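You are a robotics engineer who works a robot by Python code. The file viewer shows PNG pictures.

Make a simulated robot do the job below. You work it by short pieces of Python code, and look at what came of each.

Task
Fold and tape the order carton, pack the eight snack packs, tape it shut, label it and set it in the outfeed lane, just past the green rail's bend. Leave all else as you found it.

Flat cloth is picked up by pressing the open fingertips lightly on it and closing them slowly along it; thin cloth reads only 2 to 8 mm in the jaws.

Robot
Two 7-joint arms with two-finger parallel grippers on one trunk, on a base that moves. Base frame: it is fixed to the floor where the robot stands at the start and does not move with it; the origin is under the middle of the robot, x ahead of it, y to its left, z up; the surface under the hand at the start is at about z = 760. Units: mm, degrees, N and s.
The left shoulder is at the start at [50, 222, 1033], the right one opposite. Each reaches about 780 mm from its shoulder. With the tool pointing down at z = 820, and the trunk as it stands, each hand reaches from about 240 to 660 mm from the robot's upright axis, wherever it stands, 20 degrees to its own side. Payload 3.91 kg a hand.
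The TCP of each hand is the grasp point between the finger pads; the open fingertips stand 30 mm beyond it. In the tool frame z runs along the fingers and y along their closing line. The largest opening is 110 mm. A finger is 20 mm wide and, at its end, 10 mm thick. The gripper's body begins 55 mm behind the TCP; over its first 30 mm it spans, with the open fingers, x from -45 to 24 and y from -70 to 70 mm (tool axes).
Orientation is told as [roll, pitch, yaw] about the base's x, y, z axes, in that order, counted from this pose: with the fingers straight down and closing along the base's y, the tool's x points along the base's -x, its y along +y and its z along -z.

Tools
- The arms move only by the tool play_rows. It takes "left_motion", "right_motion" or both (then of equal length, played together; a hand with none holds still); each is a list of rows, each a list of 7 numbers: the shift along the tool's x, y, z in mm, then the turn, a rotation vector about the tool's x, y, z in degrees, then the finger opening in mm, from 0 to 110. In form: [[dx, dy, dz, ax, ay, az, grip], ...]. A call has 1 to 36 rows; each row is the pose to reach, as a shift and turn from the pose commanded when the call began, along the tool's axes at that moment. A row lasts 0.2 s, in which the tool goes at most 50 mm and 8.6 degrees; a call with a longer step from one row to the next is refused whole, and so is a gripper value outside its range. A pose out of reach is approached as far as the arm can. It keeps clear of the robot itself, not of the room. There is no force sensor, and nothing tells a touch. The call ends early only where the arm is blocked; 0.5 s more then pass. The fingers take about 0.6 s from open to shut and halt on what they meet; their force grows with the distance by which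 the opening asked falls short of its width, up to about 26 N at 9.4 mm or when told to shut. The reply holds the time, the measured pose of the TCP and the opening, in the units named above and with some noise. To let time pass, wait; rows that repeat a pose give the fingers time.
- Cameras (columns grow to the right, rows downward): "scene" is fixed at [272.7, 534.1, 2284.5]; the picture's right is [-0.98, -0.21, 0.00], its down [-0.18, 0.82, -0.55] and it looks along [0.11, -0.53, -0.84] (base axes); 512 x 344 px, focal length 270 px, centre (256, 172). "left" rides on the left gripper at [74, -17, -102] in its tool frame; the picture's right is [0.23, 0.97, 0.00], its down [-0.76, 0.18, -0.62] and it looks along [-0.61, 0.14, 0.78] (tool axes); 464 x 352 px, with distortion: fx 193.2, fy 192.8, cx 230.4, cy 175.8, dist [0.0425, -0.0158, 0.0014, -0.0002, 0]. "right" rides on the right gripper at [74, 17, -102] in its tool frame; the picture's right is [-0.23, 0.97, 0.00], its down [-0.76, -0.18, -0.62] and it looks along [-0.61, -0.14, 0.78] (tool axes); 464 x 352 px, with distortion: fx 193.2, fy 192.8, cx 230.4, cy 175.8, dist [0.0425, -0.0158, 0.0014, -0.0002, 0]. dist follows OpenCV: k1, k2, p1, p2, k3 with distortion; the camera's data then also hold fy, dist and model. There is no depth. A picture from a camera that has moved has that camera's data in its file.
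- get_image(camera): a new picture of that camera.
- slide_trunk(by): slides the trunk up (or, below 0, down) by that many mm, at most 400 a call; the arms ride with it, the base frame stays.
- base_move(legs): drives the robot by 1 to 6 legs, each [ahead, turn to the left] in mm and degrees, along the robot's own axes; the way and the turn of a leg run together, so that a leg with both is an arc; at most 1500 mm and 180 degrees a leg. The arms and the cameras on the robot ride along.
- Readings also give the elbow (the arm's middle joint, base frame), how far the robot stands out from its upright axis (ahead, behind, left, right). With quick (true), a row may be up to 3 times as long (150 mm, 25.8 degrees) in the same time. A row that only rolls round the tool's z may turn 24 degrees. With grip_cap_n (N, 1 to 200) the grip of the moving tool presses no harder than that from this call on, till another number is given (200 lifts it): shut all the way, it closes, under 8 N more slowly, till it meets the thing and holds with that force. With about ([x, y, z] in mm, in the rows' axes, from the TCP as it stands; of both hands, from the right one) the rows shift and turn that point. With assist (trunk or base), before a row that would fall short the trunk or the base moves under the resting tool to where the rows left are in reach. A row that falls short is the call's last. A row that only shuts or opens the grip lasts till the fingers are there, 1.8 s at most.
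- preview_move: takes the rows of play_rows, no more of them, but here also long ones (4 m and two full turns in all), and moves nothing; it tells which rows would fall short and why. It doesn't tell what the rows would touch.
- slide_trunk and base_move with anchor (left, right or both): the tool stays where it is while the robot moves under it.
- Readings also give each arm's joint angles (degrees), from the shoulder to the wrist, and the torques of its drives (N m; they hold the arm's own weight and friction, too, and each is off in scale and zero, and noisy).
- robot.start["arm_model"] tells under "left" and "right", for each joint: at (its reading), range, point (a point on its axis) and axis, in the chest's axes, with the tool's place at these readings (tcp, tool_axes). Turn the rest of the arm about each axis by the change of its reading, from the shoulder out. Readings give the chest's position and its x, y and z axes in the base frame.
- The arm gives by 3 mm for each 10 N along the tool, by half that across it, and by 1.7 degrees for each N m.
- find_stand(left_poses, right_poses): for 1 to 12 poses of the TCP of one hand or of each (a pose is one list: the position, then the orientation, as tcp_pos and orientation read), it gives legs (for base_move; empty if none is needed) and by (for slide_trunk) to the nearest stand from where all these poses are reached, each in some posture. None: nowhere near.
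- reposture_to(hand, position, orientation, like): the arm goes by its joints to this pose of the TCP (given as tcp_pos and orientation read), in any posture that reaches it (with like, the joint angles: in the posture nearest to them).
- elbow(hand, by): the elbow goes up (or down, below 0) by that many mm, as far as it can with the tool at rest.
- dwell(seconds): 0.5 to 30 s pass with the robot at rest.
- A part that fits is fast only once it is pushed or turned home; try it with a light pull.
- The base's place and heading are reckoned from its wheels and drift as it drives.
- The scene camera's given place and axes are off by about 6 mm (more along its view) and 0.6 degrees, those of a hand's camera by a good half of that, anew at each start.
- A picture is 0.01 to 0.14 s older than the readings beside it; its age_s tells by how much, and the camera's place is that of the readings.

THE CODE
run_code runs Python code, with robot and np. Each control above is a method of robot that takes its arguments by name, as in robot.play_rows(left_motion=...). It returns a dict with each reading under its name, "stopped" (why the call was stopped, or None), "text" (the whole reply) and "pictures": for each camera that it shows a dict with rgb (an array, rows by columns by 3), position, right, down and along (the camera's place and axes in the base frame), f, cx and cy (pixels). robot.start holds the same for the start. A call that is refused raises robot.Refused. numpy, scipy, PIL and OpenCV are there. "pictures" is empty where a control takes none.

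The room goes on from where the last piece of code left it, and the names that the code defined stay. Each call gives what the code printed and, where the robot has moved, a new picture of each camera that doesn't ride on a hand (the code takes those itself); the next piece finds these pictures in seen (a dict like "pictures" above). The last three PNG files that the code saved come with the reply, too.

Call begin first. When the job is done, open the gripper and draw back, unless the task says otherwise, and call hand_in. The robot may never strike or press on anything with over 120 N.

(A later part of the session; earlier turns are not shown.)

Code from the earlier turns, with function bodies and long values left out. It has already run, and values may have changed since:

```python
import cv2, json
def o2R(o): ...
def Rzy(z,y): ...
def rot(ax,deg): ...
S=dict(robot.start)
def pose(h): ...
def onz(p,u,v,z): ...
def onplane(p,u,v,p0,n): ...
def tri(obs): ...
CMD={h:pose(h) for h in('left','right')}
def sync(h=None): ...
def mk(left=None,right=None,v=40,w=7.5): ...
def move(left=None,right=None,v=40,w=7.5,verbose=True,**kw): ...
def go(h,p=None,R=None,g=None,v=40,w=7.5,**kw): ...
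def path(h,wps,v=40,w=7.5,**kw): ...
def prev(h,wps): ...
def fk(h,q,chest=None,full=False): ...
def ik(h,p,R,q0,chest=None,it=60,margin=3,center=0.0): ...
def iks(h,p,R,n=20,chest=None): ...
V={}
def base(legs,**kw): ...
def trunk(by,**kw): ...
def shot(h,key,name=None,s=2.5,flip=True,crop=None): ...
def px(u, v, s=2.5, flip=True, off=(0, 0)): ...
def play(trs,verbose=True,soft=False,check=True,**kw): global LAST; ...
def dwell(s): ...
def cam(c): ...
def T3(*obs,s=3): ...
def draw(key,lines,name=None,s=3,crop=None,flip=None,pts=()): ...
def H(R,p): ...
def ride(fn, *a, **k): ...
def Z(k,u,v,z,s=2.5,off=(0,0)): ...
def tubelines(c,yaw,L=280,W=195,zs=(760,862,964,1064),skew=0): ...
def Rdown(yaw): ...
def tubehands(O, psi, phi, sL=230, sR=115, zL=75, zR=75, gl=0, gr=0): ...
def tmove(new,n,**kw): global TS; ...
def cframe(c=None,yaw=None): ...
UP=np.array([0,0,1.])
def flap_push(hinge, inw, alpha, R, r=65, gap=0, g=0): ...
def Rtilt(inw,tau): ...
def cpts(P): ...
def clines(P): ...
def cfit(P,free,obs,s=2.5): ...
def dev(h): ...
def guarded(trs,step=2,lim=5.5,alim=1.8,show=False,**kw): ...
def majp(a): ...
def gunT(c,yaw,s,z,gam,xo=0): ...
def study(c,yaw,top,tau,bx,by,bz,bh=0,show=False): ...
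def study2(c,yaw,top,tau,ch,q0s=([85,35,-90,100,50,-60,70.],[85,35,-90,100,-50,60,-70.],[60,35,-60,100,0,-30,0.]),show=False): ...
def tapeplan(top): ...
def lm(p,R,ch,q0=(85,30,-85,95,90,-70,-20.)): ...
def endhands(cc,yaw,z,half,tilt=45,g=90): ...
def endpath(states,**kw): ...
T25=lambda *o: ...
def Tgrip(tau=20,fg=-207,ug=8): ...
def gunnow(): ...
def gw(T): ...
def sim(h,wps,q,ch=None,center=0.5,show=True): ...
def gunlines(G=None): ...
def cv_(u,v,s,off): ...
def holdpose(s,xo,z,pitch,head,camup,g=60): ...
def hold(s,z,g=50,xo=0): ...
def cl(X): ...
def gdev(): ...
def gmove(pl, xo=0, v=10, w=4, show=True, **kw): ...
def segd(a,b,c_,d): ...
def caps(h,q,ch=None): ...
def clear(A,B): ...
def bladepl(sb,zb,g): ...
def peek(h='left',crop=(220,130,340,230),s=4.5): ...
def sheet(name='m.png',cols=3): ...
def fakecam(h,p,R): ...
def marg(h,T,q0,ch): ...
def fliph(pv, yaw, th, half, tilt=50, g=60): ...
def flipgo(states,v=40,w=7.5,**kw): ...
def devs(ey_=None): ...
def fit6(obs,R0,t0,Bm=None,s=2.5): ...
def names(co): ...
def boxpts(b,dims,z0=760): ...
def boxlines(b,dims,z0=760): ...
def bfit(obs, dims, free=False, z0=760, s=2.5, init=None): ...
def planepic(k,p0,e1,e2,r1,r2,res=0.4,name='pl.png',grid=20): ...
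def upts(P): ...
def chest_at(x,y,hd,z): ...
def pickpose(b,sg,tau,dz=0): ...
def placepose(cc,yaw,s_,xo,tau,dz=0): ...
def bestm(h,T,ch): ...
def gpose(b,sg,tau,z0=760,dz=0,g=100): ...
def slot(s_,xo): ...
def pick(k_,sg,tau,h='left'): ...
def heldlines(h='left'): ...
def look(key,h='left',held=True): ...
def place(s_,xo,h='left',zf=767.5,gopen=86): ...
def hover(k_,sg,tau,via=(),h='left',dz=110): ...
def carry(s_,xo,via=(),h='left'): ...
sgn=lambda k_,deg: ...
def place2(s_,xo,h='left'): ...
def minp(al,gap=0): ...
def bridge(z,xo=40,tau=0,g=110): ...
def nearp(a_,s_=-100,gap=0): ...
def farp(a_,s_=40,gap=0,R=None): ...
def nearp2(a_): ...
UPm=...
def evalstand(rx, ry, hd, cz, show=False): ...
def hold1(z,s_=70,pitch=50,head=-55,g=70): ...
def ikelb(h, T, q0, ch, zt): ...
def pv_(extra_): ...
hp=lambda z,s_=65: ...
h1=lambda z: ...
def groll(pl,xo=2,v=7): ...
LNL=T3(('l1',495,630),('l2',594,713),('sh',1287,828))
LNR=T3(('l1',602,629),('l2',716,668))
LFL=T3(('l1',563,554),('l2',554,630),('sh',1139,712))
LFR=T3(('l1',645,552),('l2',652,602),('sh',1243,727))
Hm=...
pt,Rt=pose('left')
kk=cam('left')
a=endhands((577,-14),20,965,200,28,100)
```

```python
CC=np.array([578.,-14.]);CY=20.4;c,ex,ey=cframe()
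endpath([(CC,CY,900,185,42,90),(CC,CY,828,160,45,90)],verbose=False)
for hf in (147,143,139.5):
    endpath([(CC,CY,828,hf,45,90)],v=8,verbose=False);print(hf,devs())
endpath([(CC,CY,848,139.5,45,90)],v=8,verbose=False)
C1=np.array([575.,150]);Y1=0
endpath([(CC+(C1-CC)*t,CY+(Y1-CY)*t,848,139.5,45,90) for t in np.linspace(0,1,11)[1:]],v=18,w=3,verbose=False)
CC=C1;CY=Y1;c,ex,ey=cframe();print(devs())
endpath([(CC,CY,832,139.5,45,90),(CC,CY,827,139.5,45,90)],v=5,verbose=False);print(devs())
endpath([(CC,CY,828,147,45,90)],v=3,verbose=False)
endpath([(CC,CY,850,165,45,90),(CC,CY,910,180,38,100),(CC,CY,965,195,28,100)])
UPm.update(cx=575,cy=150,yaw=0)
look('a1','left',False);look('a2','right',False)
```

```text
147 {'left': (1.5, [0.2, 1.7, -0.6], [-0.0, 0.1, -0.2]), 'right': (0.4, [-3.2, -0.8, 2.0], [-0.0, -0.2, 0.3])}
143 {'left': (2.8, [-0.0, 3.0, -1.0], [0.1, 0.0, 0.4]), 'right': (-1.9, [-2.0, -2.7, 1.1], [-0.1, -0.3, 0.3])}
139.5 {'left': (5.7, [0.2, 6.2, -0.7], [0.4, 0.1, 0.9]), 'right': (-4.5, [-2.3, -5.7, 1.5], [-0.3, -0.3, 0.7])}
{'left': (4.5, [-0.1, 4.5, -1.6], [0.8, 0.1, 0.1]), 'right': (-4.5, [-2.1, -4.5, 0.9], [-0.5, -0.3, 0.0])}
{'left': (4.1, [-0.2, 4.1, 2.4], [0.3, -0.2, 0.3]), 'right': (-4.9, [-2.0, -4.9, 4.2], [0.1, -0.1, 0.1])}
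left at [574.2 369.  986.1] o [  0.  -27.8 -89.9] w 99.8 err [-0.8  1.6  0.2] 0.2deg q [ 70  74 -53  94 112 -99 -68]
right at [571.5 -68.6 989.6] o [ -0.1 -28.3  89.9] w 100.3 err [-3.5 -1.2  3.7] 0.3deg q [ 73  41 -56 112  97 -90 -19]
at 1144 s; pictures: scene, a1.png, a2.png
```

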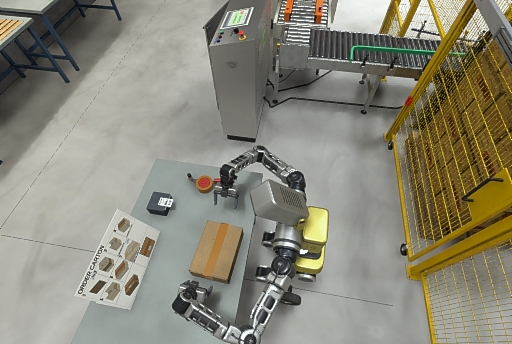

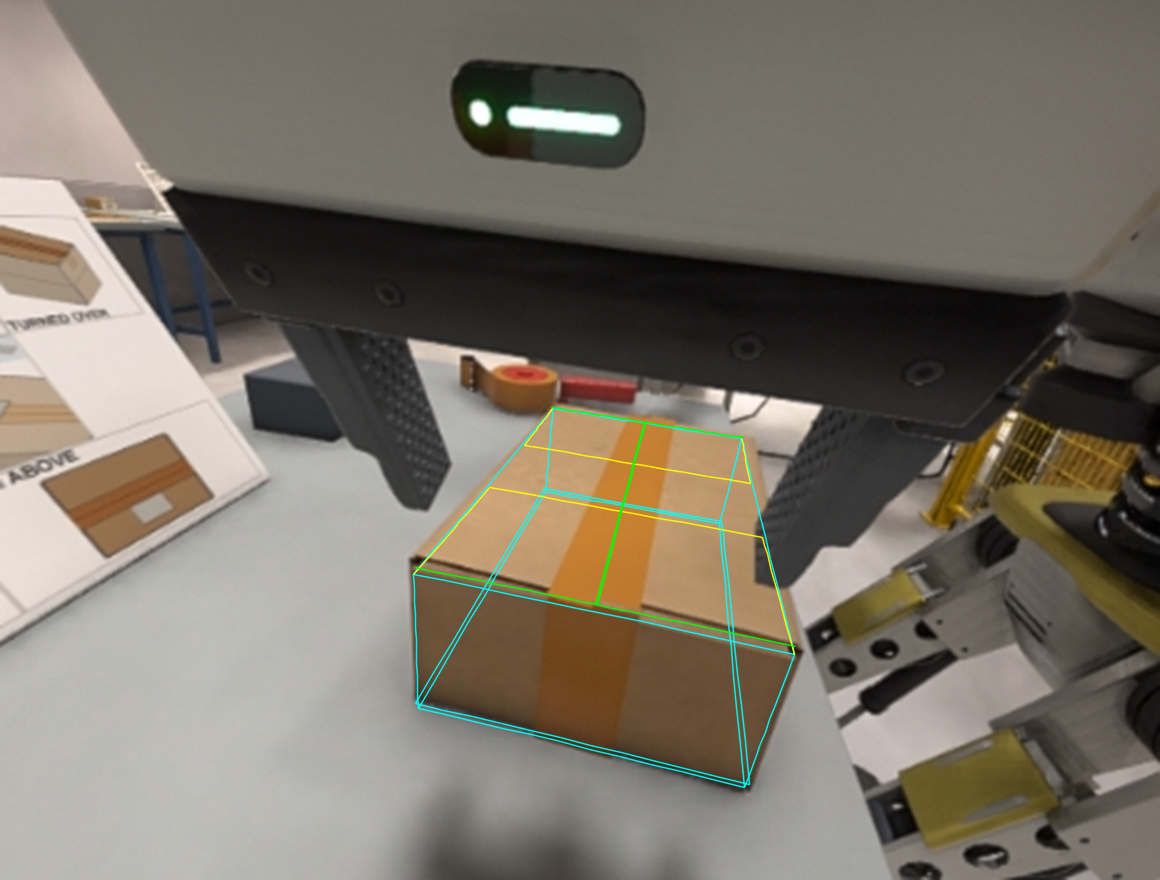

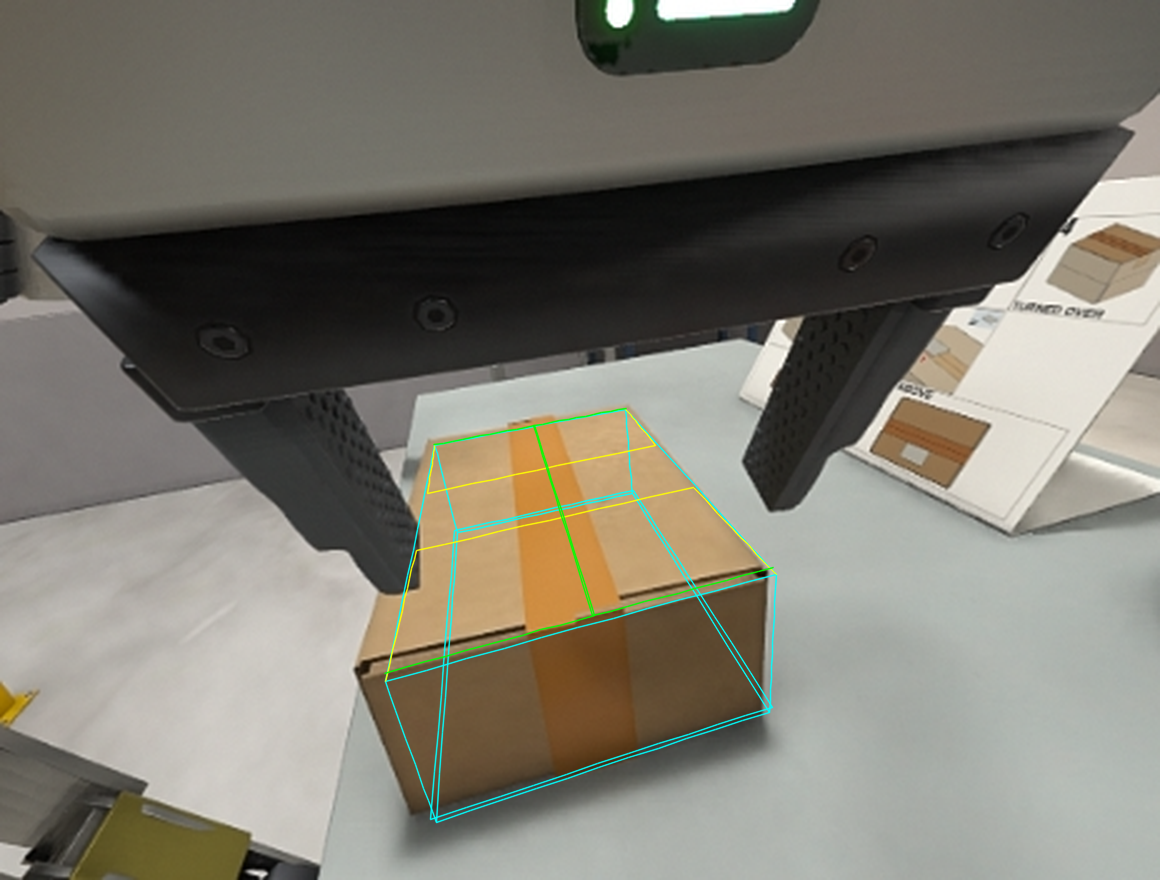

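```python
UPm['zc']=864.5
UPm=cfit(UPm,['cx','cy','yaw','skew'],[('a1','mh_fl',414,559),('a1','mh_nl',799,651),('a1','low_fl',418,699),('a1','low_nl',752,787),('a1','mh_fr',553,405),('a1','mh_nr',755,438),('a2','mh_nr',359,668),('a2','mh_fr',766,573),('a2','low_fr',763,707),('a2','low_nr',412,812),('a2','mh_fl',628,406),('a2','mh_nl',428,440)])
CC=np.array([UPm['cx'],UPm['cy']]);CY=UPm['yaw'];c,ex,ey=cframe()
LAB=H(rot([0,0,1],3.8),[923,-59.5,835])   # origin: middle of the label's near edge
def lpinch(u,dz=0,phi=6,g=16,th=1.5,L=None):
    L=LAB if L is None else L
    d=L[:3,:3]@rot([0,0,1],phi)@np.array([np.cos(np.radians(th)),0,-np.sin(np.radians(th))]);R=Rzy(d,L[:3,2])
    return ((L@[u,0,dz,1])[:3]-30*d,R,g)
def labT(al,s_=0,xo=-54,dz=0,top=869):
    # label frame when its far edge rests on the flap and it is tilted by al
    R=np.c_[ey,-ex,UP]@rot([0,1,0],al);far=c+ey*(s_+38)+ex*xo+UP*(top+dz);return H(R,far-76*R[:,0])
def labl(L): return [([(L@[u,v,0,1])[:3] for u,v in((0,25.5),(76,25.5),(76,-25.5),(0,-25.5),(0,25.5))],(255,0,255))]
for cz in (1082,1020):
    ch=chest_at(171,6.6,0.9,cz);print(cz)
    sim('right',[((680,-150,960),o2R([0,-45,40]),0),((760,-110,900),rot([0,1,0],20)@lpinch(0)[1],0),lpinch(-40),lpinch(15),lpinch(-40,60),(np.array([620,-50,960.]),rot([0,0,1],45)@rot([0,1,0],20)@lpinch(0)[1],0),lpinch(15,L=labT(25,dz=30)),lpinch(15,L=labT(25))],S['right_joint angles'],ch)
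    print(*[(round(o[0]),o[1].round(),o[2].round()) for o in iks('right',*lpinch(15)[:2],14,ch)],sep='\n')
```

```text
{'cx': 570.6, 'cy': 150.7, 'yaw': -1.7, 'skew': 2.3} res [1.7 0.5 0.5 1.2 2.6 1.2 2.4 1.9 2.1 1.2 0.6 2. ]
1082
[ 680 -150  960] [ 62.  55. -53. 115.  70. -65.  15.] elb [ 399. -447. 1007.] 29
[ 760 -110  900] [ 27.  17. -28. 106.   1. -58. 121.] elb [ 377. -290.  835.] 38
[854. -67. 836.] [ 29.  -7. -11.  66. -34.  -8. 123.] elb [ 387. -171.  834.] 16
[908. -64. 836.] [ 43. -14.   4.  41. -34.   4. 111.] elb [ 440. -142.  886.] 9
[854. -67. 896.] [ 32.  -3. -17.  75. -22. -20. 117.] elb [ 399. -190.  839.] 20
[620. -50. 960.] [ 37.  46. -40. 127.  59. -45. 100.] elb [ 372. -419.  920.] 17
[518. 108. 938.] [ 52.  24. -60. 115.  82. -53.  71.] elb [ 454. -318.  917.] 29
[518. 108. 908.] [ 48.  25. -61. 114.  81. -51.  67.] elb [ 442. -320.  903.] 30
(32, array([  64.,    9.,  -91.,   41.,  -49.,  -33., -139.]), array([ 495., -237.,  953.]))
(28, array([ 53.,   5., -56.,  41., 110.,  22.,  27.]), array([ 471., -222.,  910.]))
(19, array([  53.,    5.,  -56.,   41.,  -70.,  -22., -153.]), array([ 472., -223.,  911.]))
(14, array([44., -9., -9., 41., 51.,  5., 39.]), array([ 444., -163.,  883.]))
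(14, array([  44.,   -9.,   -7.,   41., -136.,   -4., -136.]), array([ 443., -160.,  883.]))
(12, array([ 43., -11.,  -2.,  41.,  14.,   3.,  69.]), array([ 441., -152.,  883.]))
(10, array([ 43., -13.,   3.,  41., -27.,   3., 105.]), array([ 440., -144.,  885.]))
(9, array([ 43., -14.,   5.,  41., 139.,  -4., -63.]), array([ 439., -141.,  886.]))
1020
[ 680 -150  960] [ 72.  53. -52. 113.  76. -72.  15.] elb [ 415. -442.  972.] 31
[ 760 -110  900] [ 39.  24. -35. 110.   8. -67. 129.] elb [ 418. -321.  817.] 34
[854. -67. 836.] [ 34.   3. -25.  75. -28. -23. 132.] elb [ 409. -217.  783.] 26
[908. -64. 836.] [ 44.  -6. -15.  55. -29. -12. 125.] elb [ 445. -177.  819.] 17
[854. -67. 896.] [ 37.   1. -23.  82. -16. -31. 119.] elb [ 422. -211.  794.] 24
[620. -50. 960.] [ 42.  40. -31. 128.  63. -59. 101.] elb [ 400. -395.  857.] 16
[518. 108. 938.] [ 56.  20. -52. 117.  83. -62.  78.] elb [ 471. -298.  870.] 27
[518. 108. 908.] [ 53.  22. -55. 116.  82. -58.  75.] elb [ 461. -307.  858.] 28
(27, array([  77.,   14., -105.,   55.,  -28.,  -38., -145.]), array([ 513., -264.,  948.]))
(25, array([ 57.,  11., -59.,  55., 139.,  26.,   2.]), array([ 480., -252.,  866.]))
(13, array([ 43., -10.,  -6.,  55., -16., -10., 102.]), array([ 440., -157.,  819.]))
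(9, array([  65.,   14.,  -79.,   55.,  -36.,  -32., -163.]), array([ 495., -266.,  900.]))
(7, array([ 43., -16.,   6.,  55.,  10., -10.,  64.]), array([ 435., -130.,  823.]))
(5, array([ 43.,  -9.,  -9.,  55., 159.,  11., -69.]), array([ 441., -164.,  819.]))
(4, array([ 50.,   7., -43.,  55., -42., -21., 168.]), array([ 466., -231.,  842.]))
(4, array([  43.,  -19.,   11.,   55., -160.,   10., -131.]), array([ 434., -118.,  827.]))
at 1144 s; pictures: none, as the robot has not moved
```

```python
def lpinch(u,dz=0,phi=3,g=16,th=1.5,L=None,up=None):
    L=LAB if L is None else L;up=LUP if up is None else up
    d=L[:3,:3]@rot([0,0,1],phi)@np.array([np.cos(np.radians(th)),0,-np.sin(np.radians(th))]);R=Rzy(d,up*L[:3,2])
    return ((L@[u,0,dz,1])[:3]-30*d,R,g)
for LUP in (1,-1):
    W=[((680,-150,960),o2R([0,-45,40]),0),((720,-110,920),o2R([0,-60,15]),0),((760,-90,900),rot([0,1,0],20)@lpinch(0)[1],0),lpinch(-40),lpinch(15),lpinch(-40,60),(np.array([620,-50,960.]),rot([0,0,1],45)@rot([0,1,0],20)@lpinch(0)[1],0),lpinch(15,L=labT(25,dz=30)),lpinch(15,L=labT(25))]
    print(LUP);tr=mk(None,W,25,5)['right'];q=np.array(S['right_joint angles'])
    for i,T_w in enumerate(tr):
        q=ik('right',T_w[0],T_w[1],q,None,center=0.3,it=30)[0]
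        if i%6==0 or i==len(tr)-1: print(T_w[0].round(),q.round(),fk('right',q,None,True)[2][3].round())
    prev('right',W)
```

```text
1
[585. -75. 984.] [ 74.  43. -57. 113.  95. -86. -18.] [ 451. -401. 1032.]
[ 642. -120.  969.] [ 70.  54. -59. 114.  84. -69.  -1.] [ 411. -441. 1032.]
[ 693. -137.  947.] [ 63.  54. -60. 116.  55. -59.  30.] [ 403. -440. 1008.]
[ 724. -108.  918.] [ 50.  40. -56. 114.  18. -63.  62.] [ 417. -391.  941.]
[ 736. -102.  912.] [ 38.  32. -44. 111.  10. -63.  80.] [ 401. -355.  891.]
[748. -96. 906.] [ 29.  18. -31. 108.   1. -62.  95.] [ 379. -292.  844.]
[760. -90. 900.] [ 23.   3. -21. 104.  -8. -59. 111.] [ 361. -220.  821.]
[872. -64. 836.] [ 33. -16.   3.  57. -35.  -2. 110.] [ 398. -130.  858.]
[853. -66. 896.] [ 30. -13.  -5.  73. -20. -17. 101.] [ 386. -140.  846.]
[713. -56. 934.] [ 23.  19. -24. 113.  27. -48.  93.] [ 355. -300.  832.]
[597. -15. 955.] [ 28.  31. -30. 127.  57. -59.  87.] [ 365. -357.  866.]
[528.  91. 941.] [ 41.  23. -49. 120.  71. -59.  75.] [ 421. -313.  885.]
[517. 108. 908.] [ 41.  22. -55. 116.  74. -55.  69.] [ 421. -309.  882.]
every row is in reach
-1
[585. -75. 984.] [ 74.  43. -57. 113.  95. -86. -18.] [ 451. -401. 1032.]
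[ 642. -120.  969.] [ 70.  54. -59. 114.  84. -69.  -1.] [ 411. -441. 1032.]
[ 693. -137.  947.] [ 63.  54. -60. 116.  55. -59.  30.] [ 403. -440. 1008.]
[ 725. -108.  918.] [ 55.  42. -63. 114.  19. -65.  47.] [ 426. -394.  960.]
[ 739. -101.  911.] [ 58.  39. -69. 110.  12. -65.  23.] [ 439. -382.  965.]
[753. -94. 904.] [ 59.  37. -72. 106.   5. -64.  -1.] [ 446. -371.  963.]
[816. -75. 861.] [ 50.  25. -69.  84. -24. -47.  -5.] [ 446. -319.  916.]
[894. -63. 851.] [ 53.   9. -61.  50. -55. -30.  16.] [ 467. -238.  914.]
[783. -61. 915.] [ 49.  33. -63.  97. -13. -38. -20.] [ 432. -355.  923.]
[643. -52. 954.] [ 63.  55. -75. 125.  32. -30. -44.] [ 398. -444. 1008.]
[563.  38. 948.] [ 73.  46. -84. 125.  65. -26. -76.] [ 443. -408. 1023.]
[517. 108. 908.] [  65.   31.  -82.  116.   83.  -32. -104.] [ 470. -345.  977.]
every row is in reach
at 1144 s; pictures: scene
```

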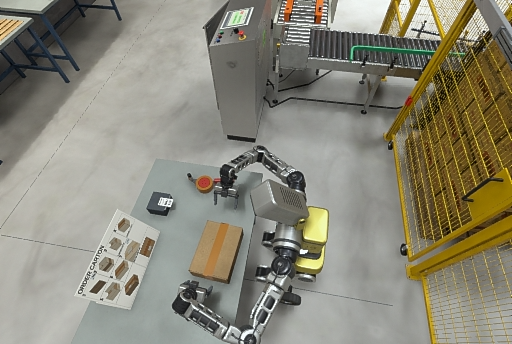

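```python
LUP=-1
move(right=[((680,-150,960),o2R([0,-45,40]),60),((720,-110,920),o2R([0,-60,15]),30),((760,-90,900),rot([0,1,0],20)@lpinch(0)[1],16),lpinch(-45,25)],left=[((700,260,990),o2R([0,-30,-65]),110),((800,130,915),o2R([0,-32,-55]),110)],v=35)
print(S['right_elbow'])
guarded(mk(None,[lpinch(-20,8),lpinch(-10,0)],10,5),step=2,lim=7)
sync('right');go('right',*lpinch(-10,0),v=5)
shot('right','l1',s=3);shot('left','l2',s=3)
draw('l1',labl(LAB),'l1.png',s=6,crop=(150,130,340,270));draw('l2',labl(LAB),'l2.png',s=6,crop=(150,150,340,290));
```

```text
left at [799.9 131.7 914.3] o [  0.3 -31.9 -55.1] w 109.2 err [-0.1  1.7 -0.7] 0.3deg q [ 77  24 -65  61  83 -71 -26]
right at [844.  -66.4 864.5] o [-88.6   0.1  96.9] w 16.3 err [-4.3 -0.4  3.7] 0.2deg q [ 60  21 -84  71 -37 -47  18]
[472.1, -299.6, 945.3]
done {'right': ([-3.7, 0.4, 2.4], [0.0, -0.1, -0.0])}
right at [884.9 -65.6 835.2] o [-88.6   0.   96.8] w 16.3 err [ 1.7 -1.9 -0.6] 0.1deg q [ 60  12 -84  50 -46 -38  30]
at 1153 s; pictures: scene, l1.png, l2.png
```

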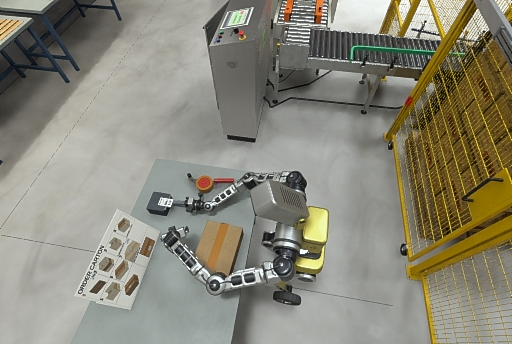

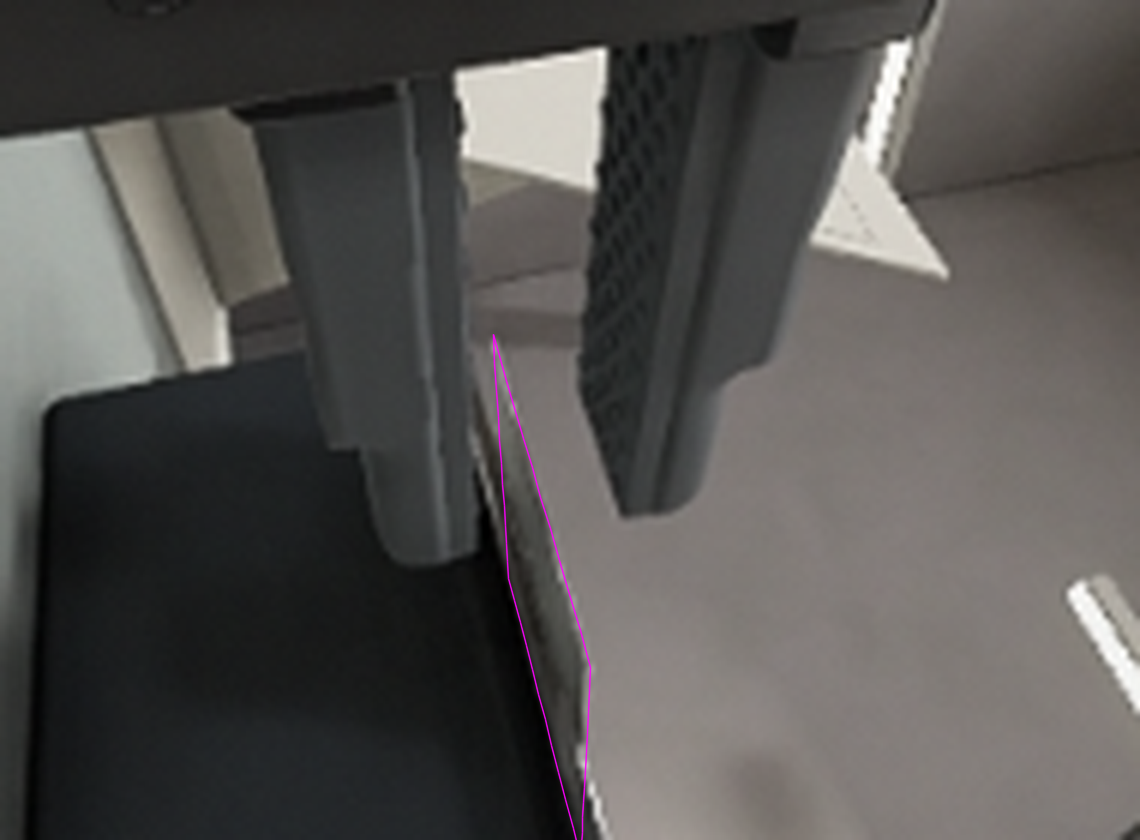

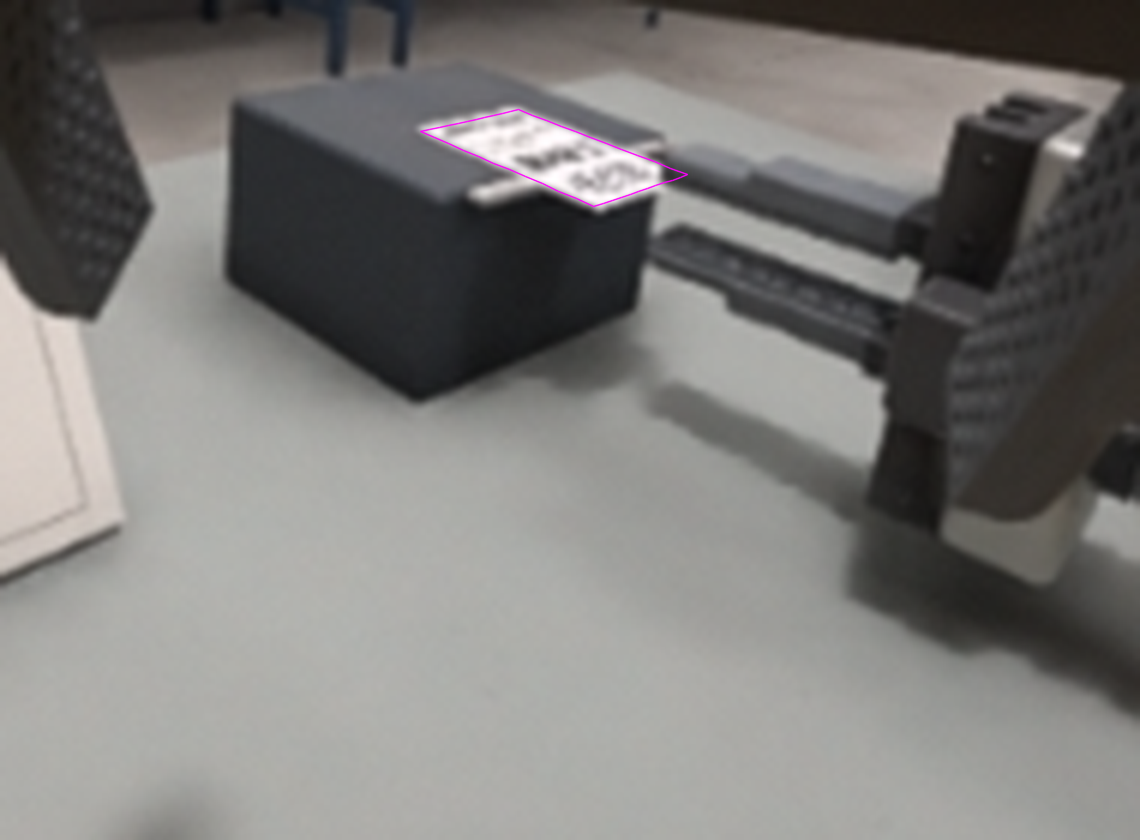

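```python
path('right',[lpinch(0,0.3,th=0.5),lpinch(12.5,0.3,th=0.5)],v=5)
shot('right','l1',s=3);shot('left','l2',s=3)
draw('l1',labl(LAB),'l1.png',s=6,crop=(150,130,340,270));draw('l2',[],'l2.png',s=9,crop=(190,150,320,240));
P_=np.mean([pose('right')[0]]+[(dwell(0.5),pose('right')[0])[1] for _ in range(3)],0);print(np.linalg.inv(LAB)@np.r_[P_+30*pose('right')[1][:,2],1])
```

```text
right at [906.8 -64.3 833.2] o [-89.3  -0.1  96.8] w 16.3 err [ 1.1 -2.1 -2.4] 0.2deg q [ 61   6 -84  37 -53 -34  39]
[13.4 -2.1 -2.2  1. ]
at 1157 s; pictures: scene, l1.png, l2.png
```

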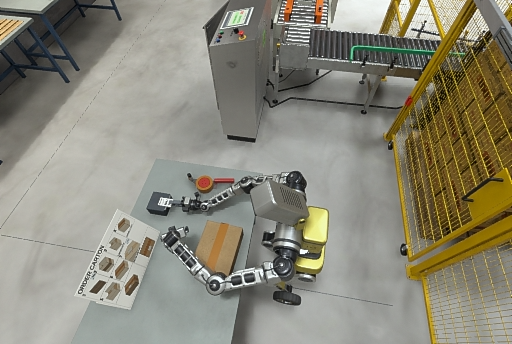

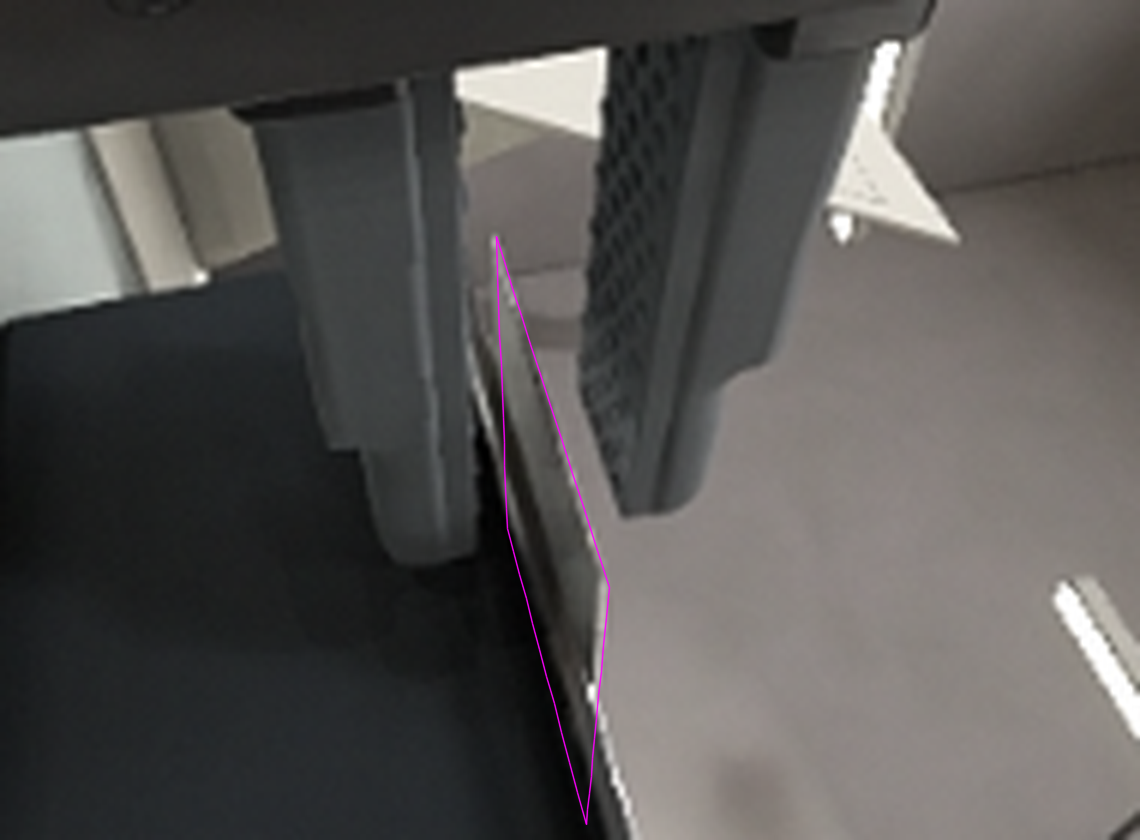

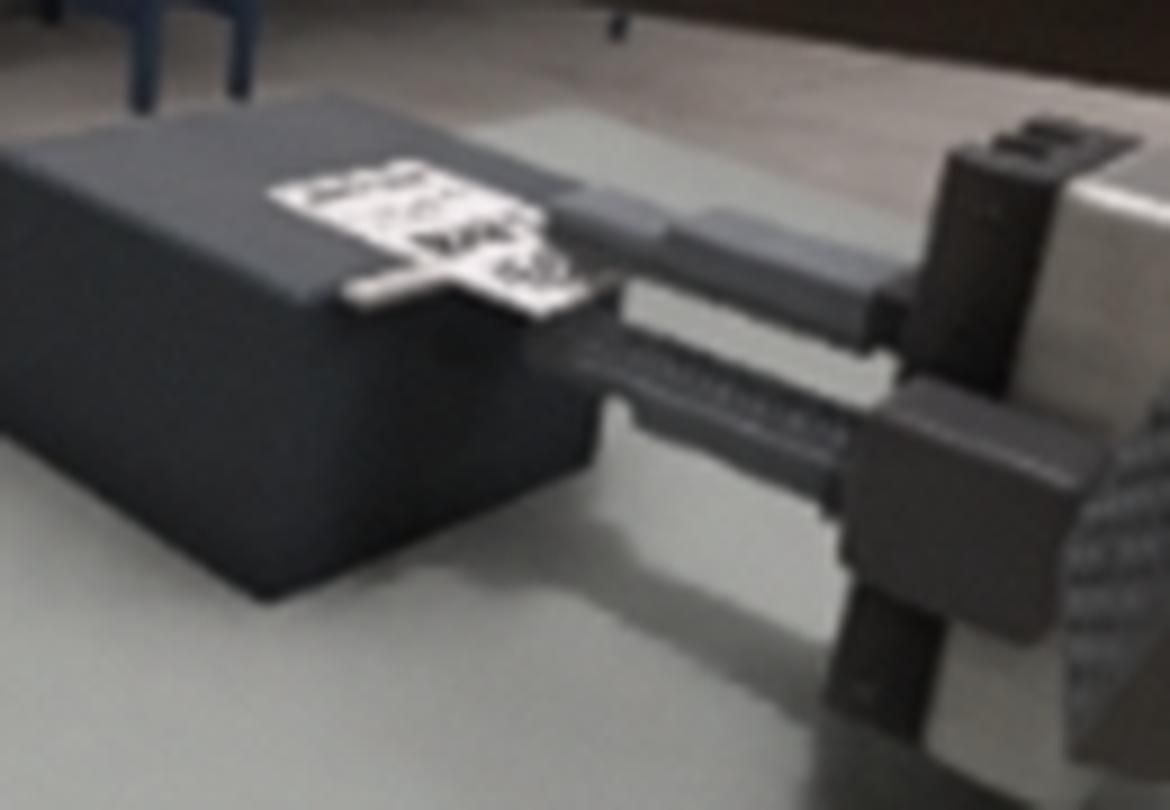

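```python
path('right',[lpinch(14.5,2.4,th=0.3),lpinch(14.5,2.4,th=0.3)],v=5)
p,R=CMD['right']
play({'right':[(p,R,g) for g in(12,8,4,0,0,0)]});print(dev('right'))
draw(shot('right','l1'),[],'l1.png',s=5,crop=(150,130,340,270))
path('right',[(p+UP*1.5-R[:,2]*4,R,0),(p+UP*4-R[:,2]*15,R,0)],v=3);print(dev('right'))
path('right',[(p+UP*25-R[:,2]*35,R,0)],v=6)
draw(shot('right','l3'),[],'l3.png',s=5,crop=(150,130,340,300));draw(shot('left','l2'),[],'l2.png',s=8,crop=(190,130,340,240));
```

```text
right at [909.7 -64.3 836.7] o [-89.3  -0.1  96.8] w 16.3 err [ 2.  -2.2 -0.9] 0.4deg q [ 62   6 -84  36 -53 -33  39]
right at [909.7 -64.2 836.8] o [-89.3  -0.1  96.8] w 0.2 err [ 2.  -2.1 -0.8] 0.4deg q [ 62   6 -84  36 -53 -33  39]
(array([ 2. , -2.1, -0.8]), array([0.1, 0.4, 0. ]))
right at [894.2 -65.7 840.4] o [-89.3  -0.1  96.8] w 0.2 err [ 1.4 -1.8 -1.2] 0.4deg q [ 60  11 -83  47 -48 -37  32]
(array([ 1.4, -1.8, -1.2]), array([0.1, 0.4, 0. ]))
right at [872.7 -67.4 861.2] o [-89.3  -0.1  96.8] w 0.2 err [-0.2 -1.2 -1.5] 0.4deg q [ 62  17 -84  60 -40 -42  23]
at 1163 s; pictures: scene, l1.png, l3.png, l2.png
```

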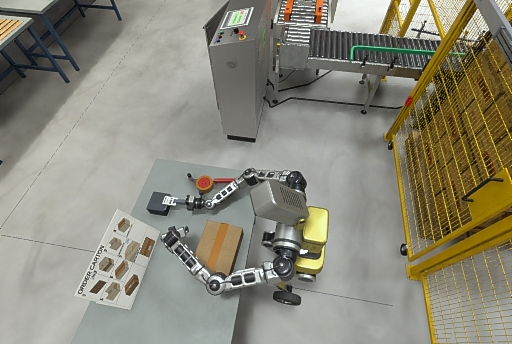

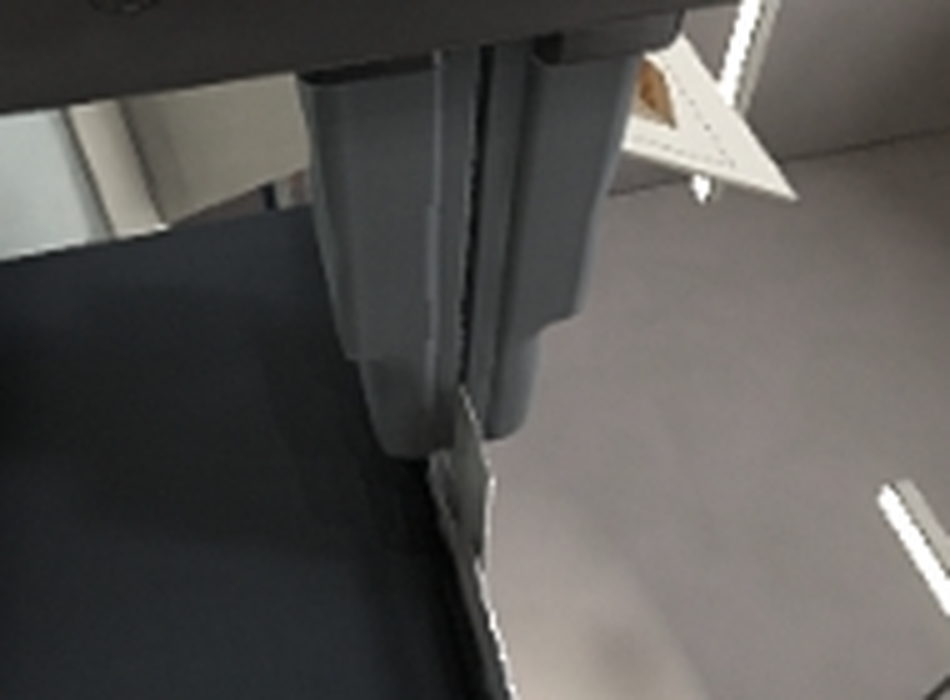

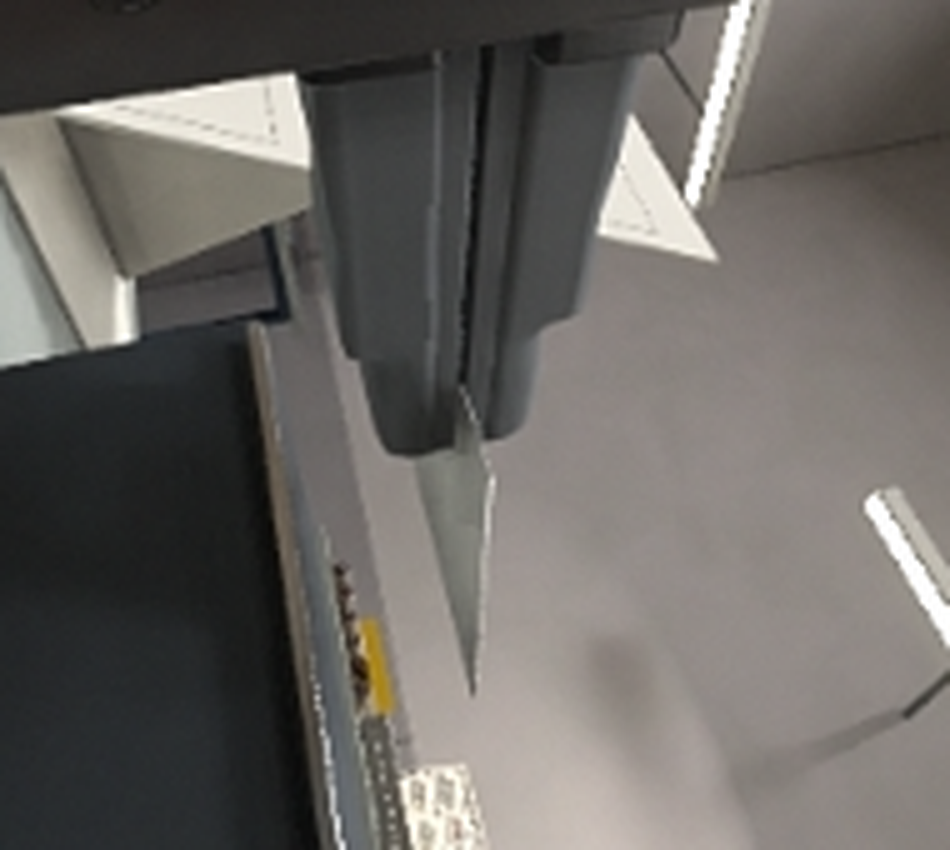

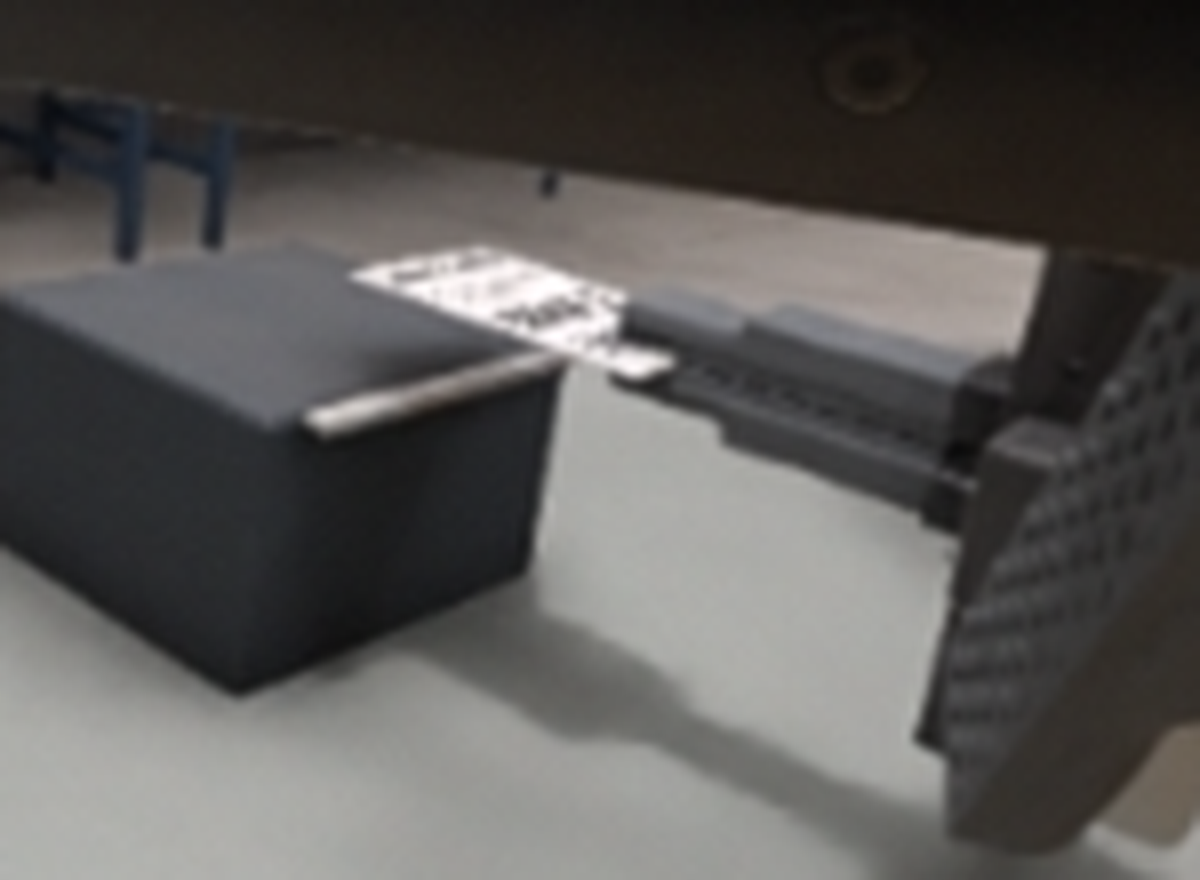

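```python
LH=np.linalg.inv(H(R,p+[2,-2.1,-0.8]))@H(LAB[:3,:3],LAB[:3,3]+[0,0,0]);LH[1,3]=0;print(LH.round(2))
def lhand(L,g=0): T_=L@np.linalg.inv(LH);return (T_[:3,3],T_[:3,:3],g)
def labnow(): return H(*pose('right')[::-1])@LH
path('left',[((700,280,990),o2R([0,-30,-75]),110),(c+ey*150+ex*-45+UP*950,Rtilt(-ey,22),110)],verbose=False)
path('right',[lpinch(-80,70,g=0),(np.array([640,-80,965.]),rot([0,0,1],45)@rot([0,1,0],20)@lpinch(0)[1],0),lhand(labT(24,dz=45)),lhand(labT(24,dz=20))],v=30,w=6)
shot('left','l2');draw('l2',labl(labnow())+clines(UPm),'l2.png',s=5,crop=(130,140,360,320))
shot('right','l1');draw('l1',labl(labnow())+clines(UPm),'l1.png',s=4,crop=(100,120,380,340));print(S['right_elbow'],S['left_elbow'])
```

```text
[[ 0.1 -1.  -0.  -3.1]
 [-0.  -0.  -1.   0. ]
 [ 1.   0.1 -0.  13.8]
 [ 0.   0.   0.   1. ]]
right at [519.4 106.8 925.9] o [ -65.8   -1.3 -179.1] w 0.2 err [ 0.2 -1.6  0.4] 0.2deg q [ 100   26 -119  116   25    3  -26]
[496.9, -327.3, 1128.0] [289.7, 516.7, 1066.2]
at 1170 s; pictures: scene, l2.png, l1.png
```

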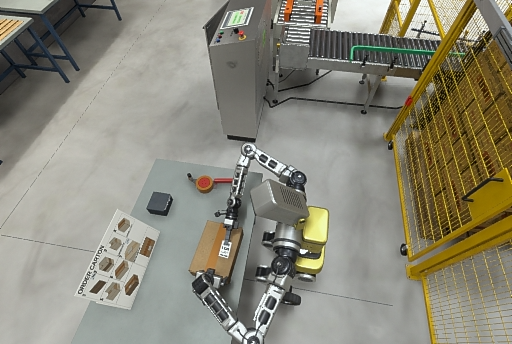

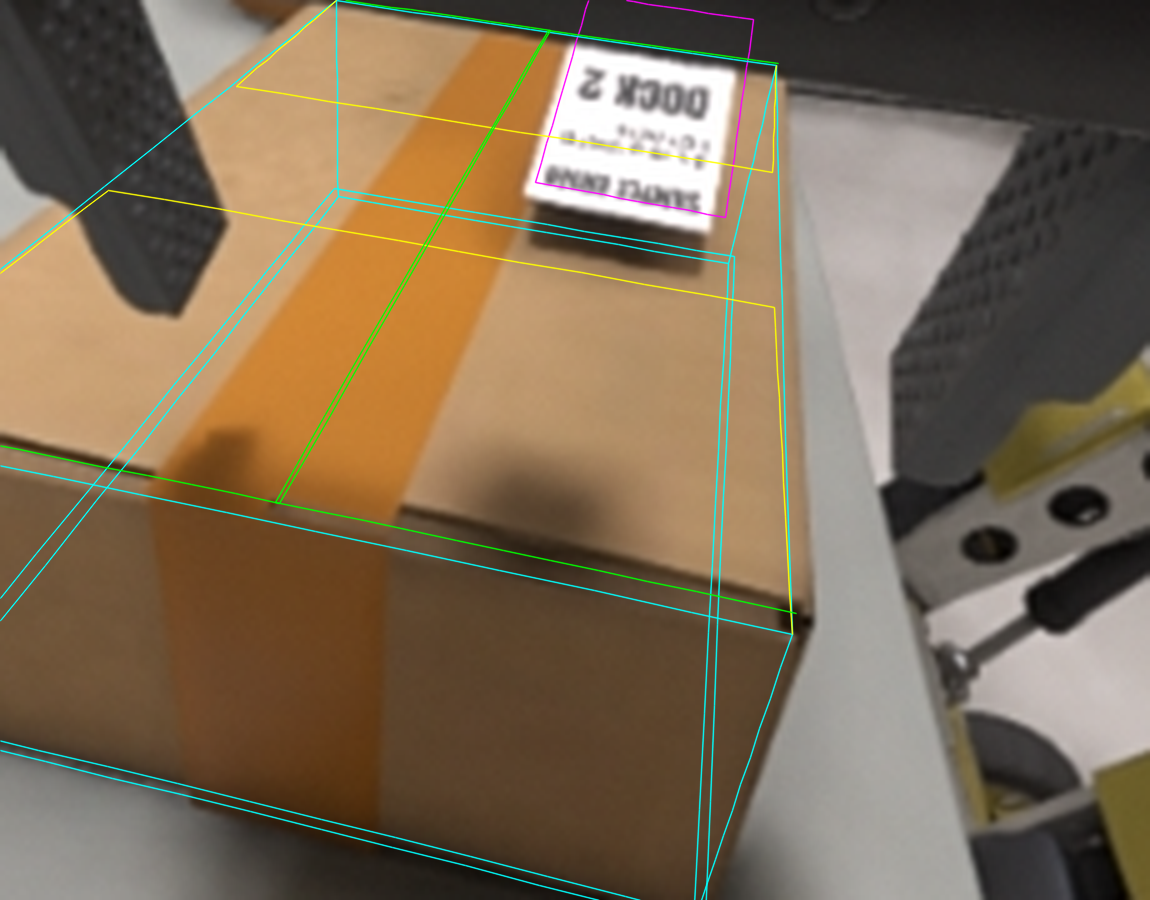

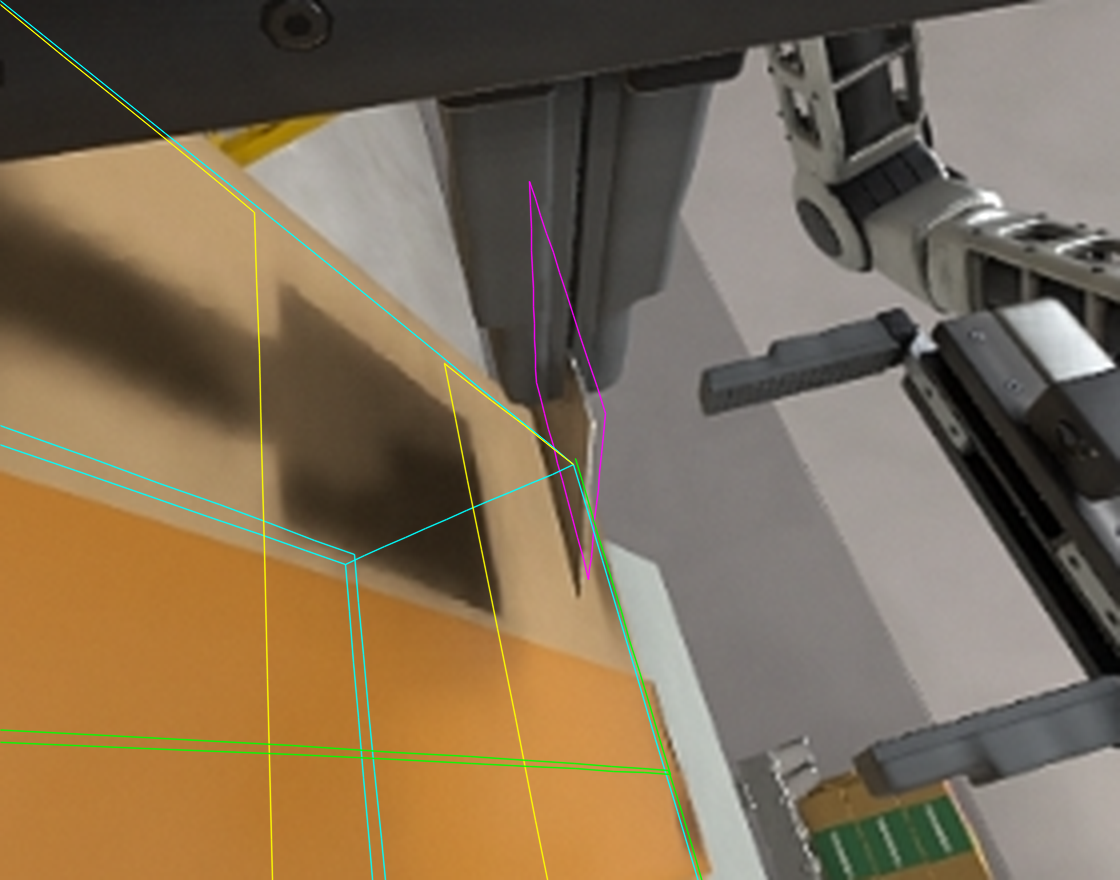

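```python
X1,e1=tri([(V['l2'],*px(524,196,5,True,(130,140))),(V['l1'],*px(579,597,4,True,(100,120)))]);print(cl(X1),e1)
Ln=labnow();nrm=Ln[:3,2]
X2=onplane(V['l2'],*px(711,232,5,True,(130,140)),X1,nrm);X3=onplane(V['l2'],*px(568,46,5,True,(130,140)),X1,nrm);X4=onplane(V['l2'],*px(737,70,5,True,(130,140)),X1,nrm)
print(cl(X2),cl(X3),cl(X4),np.linalg.norm(X1-X2))
print('model',[cl((Ln@[76,v,0,1])[:3]) for v in(-25.5,25.5)])
print('tape edge',[cl(onz(V['l2'],*px(u,v,5,True,(130,140)),869.5)).round(1) for u,v in((400,508),(470,335),(520,222))],'outer',[cl(onz(V['l2'],*px(u,v,5,True,(130,140)),867)).round(1) for u,v in((812,600),(795,250))])
```

```text
[ 38.4 -25.8 885.6] [0.0, 0.0]
[ 38.7 -76.2 885.6] [-15.  -25.7 909.3] [-16.  -76.8 909.9] 50.42657615597957
model [array([ 36.4, -28.1, 889.4]), array([ 36.5, -79.1, 889.5])]
tape edge [array([135.5, -24. , 869.5]), array([ 80.8, -23.1, 869.5]), array([ 26.3, -23.4, 869.5])] outer [array([ 131.1, -102.3,  867. ]), array([   8.8, -102.7,  867. ])]
at 1170 s; pictures: none, as the robot has not moved
```

```python
pL,RL=CMD['right'];pL=pL-ex*3
ims=[]
for dz in (-8,-12,-15,-17):
    path('right',[(pL+UP*dz,RL,0),(pL+UP*dz,RL,0)],v=4,verbose=False);print(dz,pose('right')[0],dev('right')[1],S['right_width'],S['right_joint angles'])
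    peek('right',crop=(190,170,290,290),s=4)
sheet(cols=4)
shot('left','l2');draw('l2',[],'l2.png',s=7,crop=(180,140,330,250));
```

```text
-8 [517.1 107.7 916.6] [-0.   0.1 -0.1] 0.2 [98.4, 26.5, -118.2, 115.9, 23.8, 2.0, -27.1]
-12 [516.4 106.8 913.9] [-0.   0.1 -0. ] 0.2 [97.6, 26.5, -118.2, 115.6, 23.5, 2.0, -27.5]
-15 [516.9 106.8 910.7] [-0.   0.2 -0.1] 0.2 [97.0, 26.5, -118.1, 115.3, 23.2, 2.0, -27.7]
-17 [517.5 105.9 908.5] [ 0.1  0.2 -0.1] 0.2 [96.5, 26.5, -118.1, 115.2, 23.0, 2.0, -27.9]
at 1173 s; pictures: scene, m.png, l2.png
```

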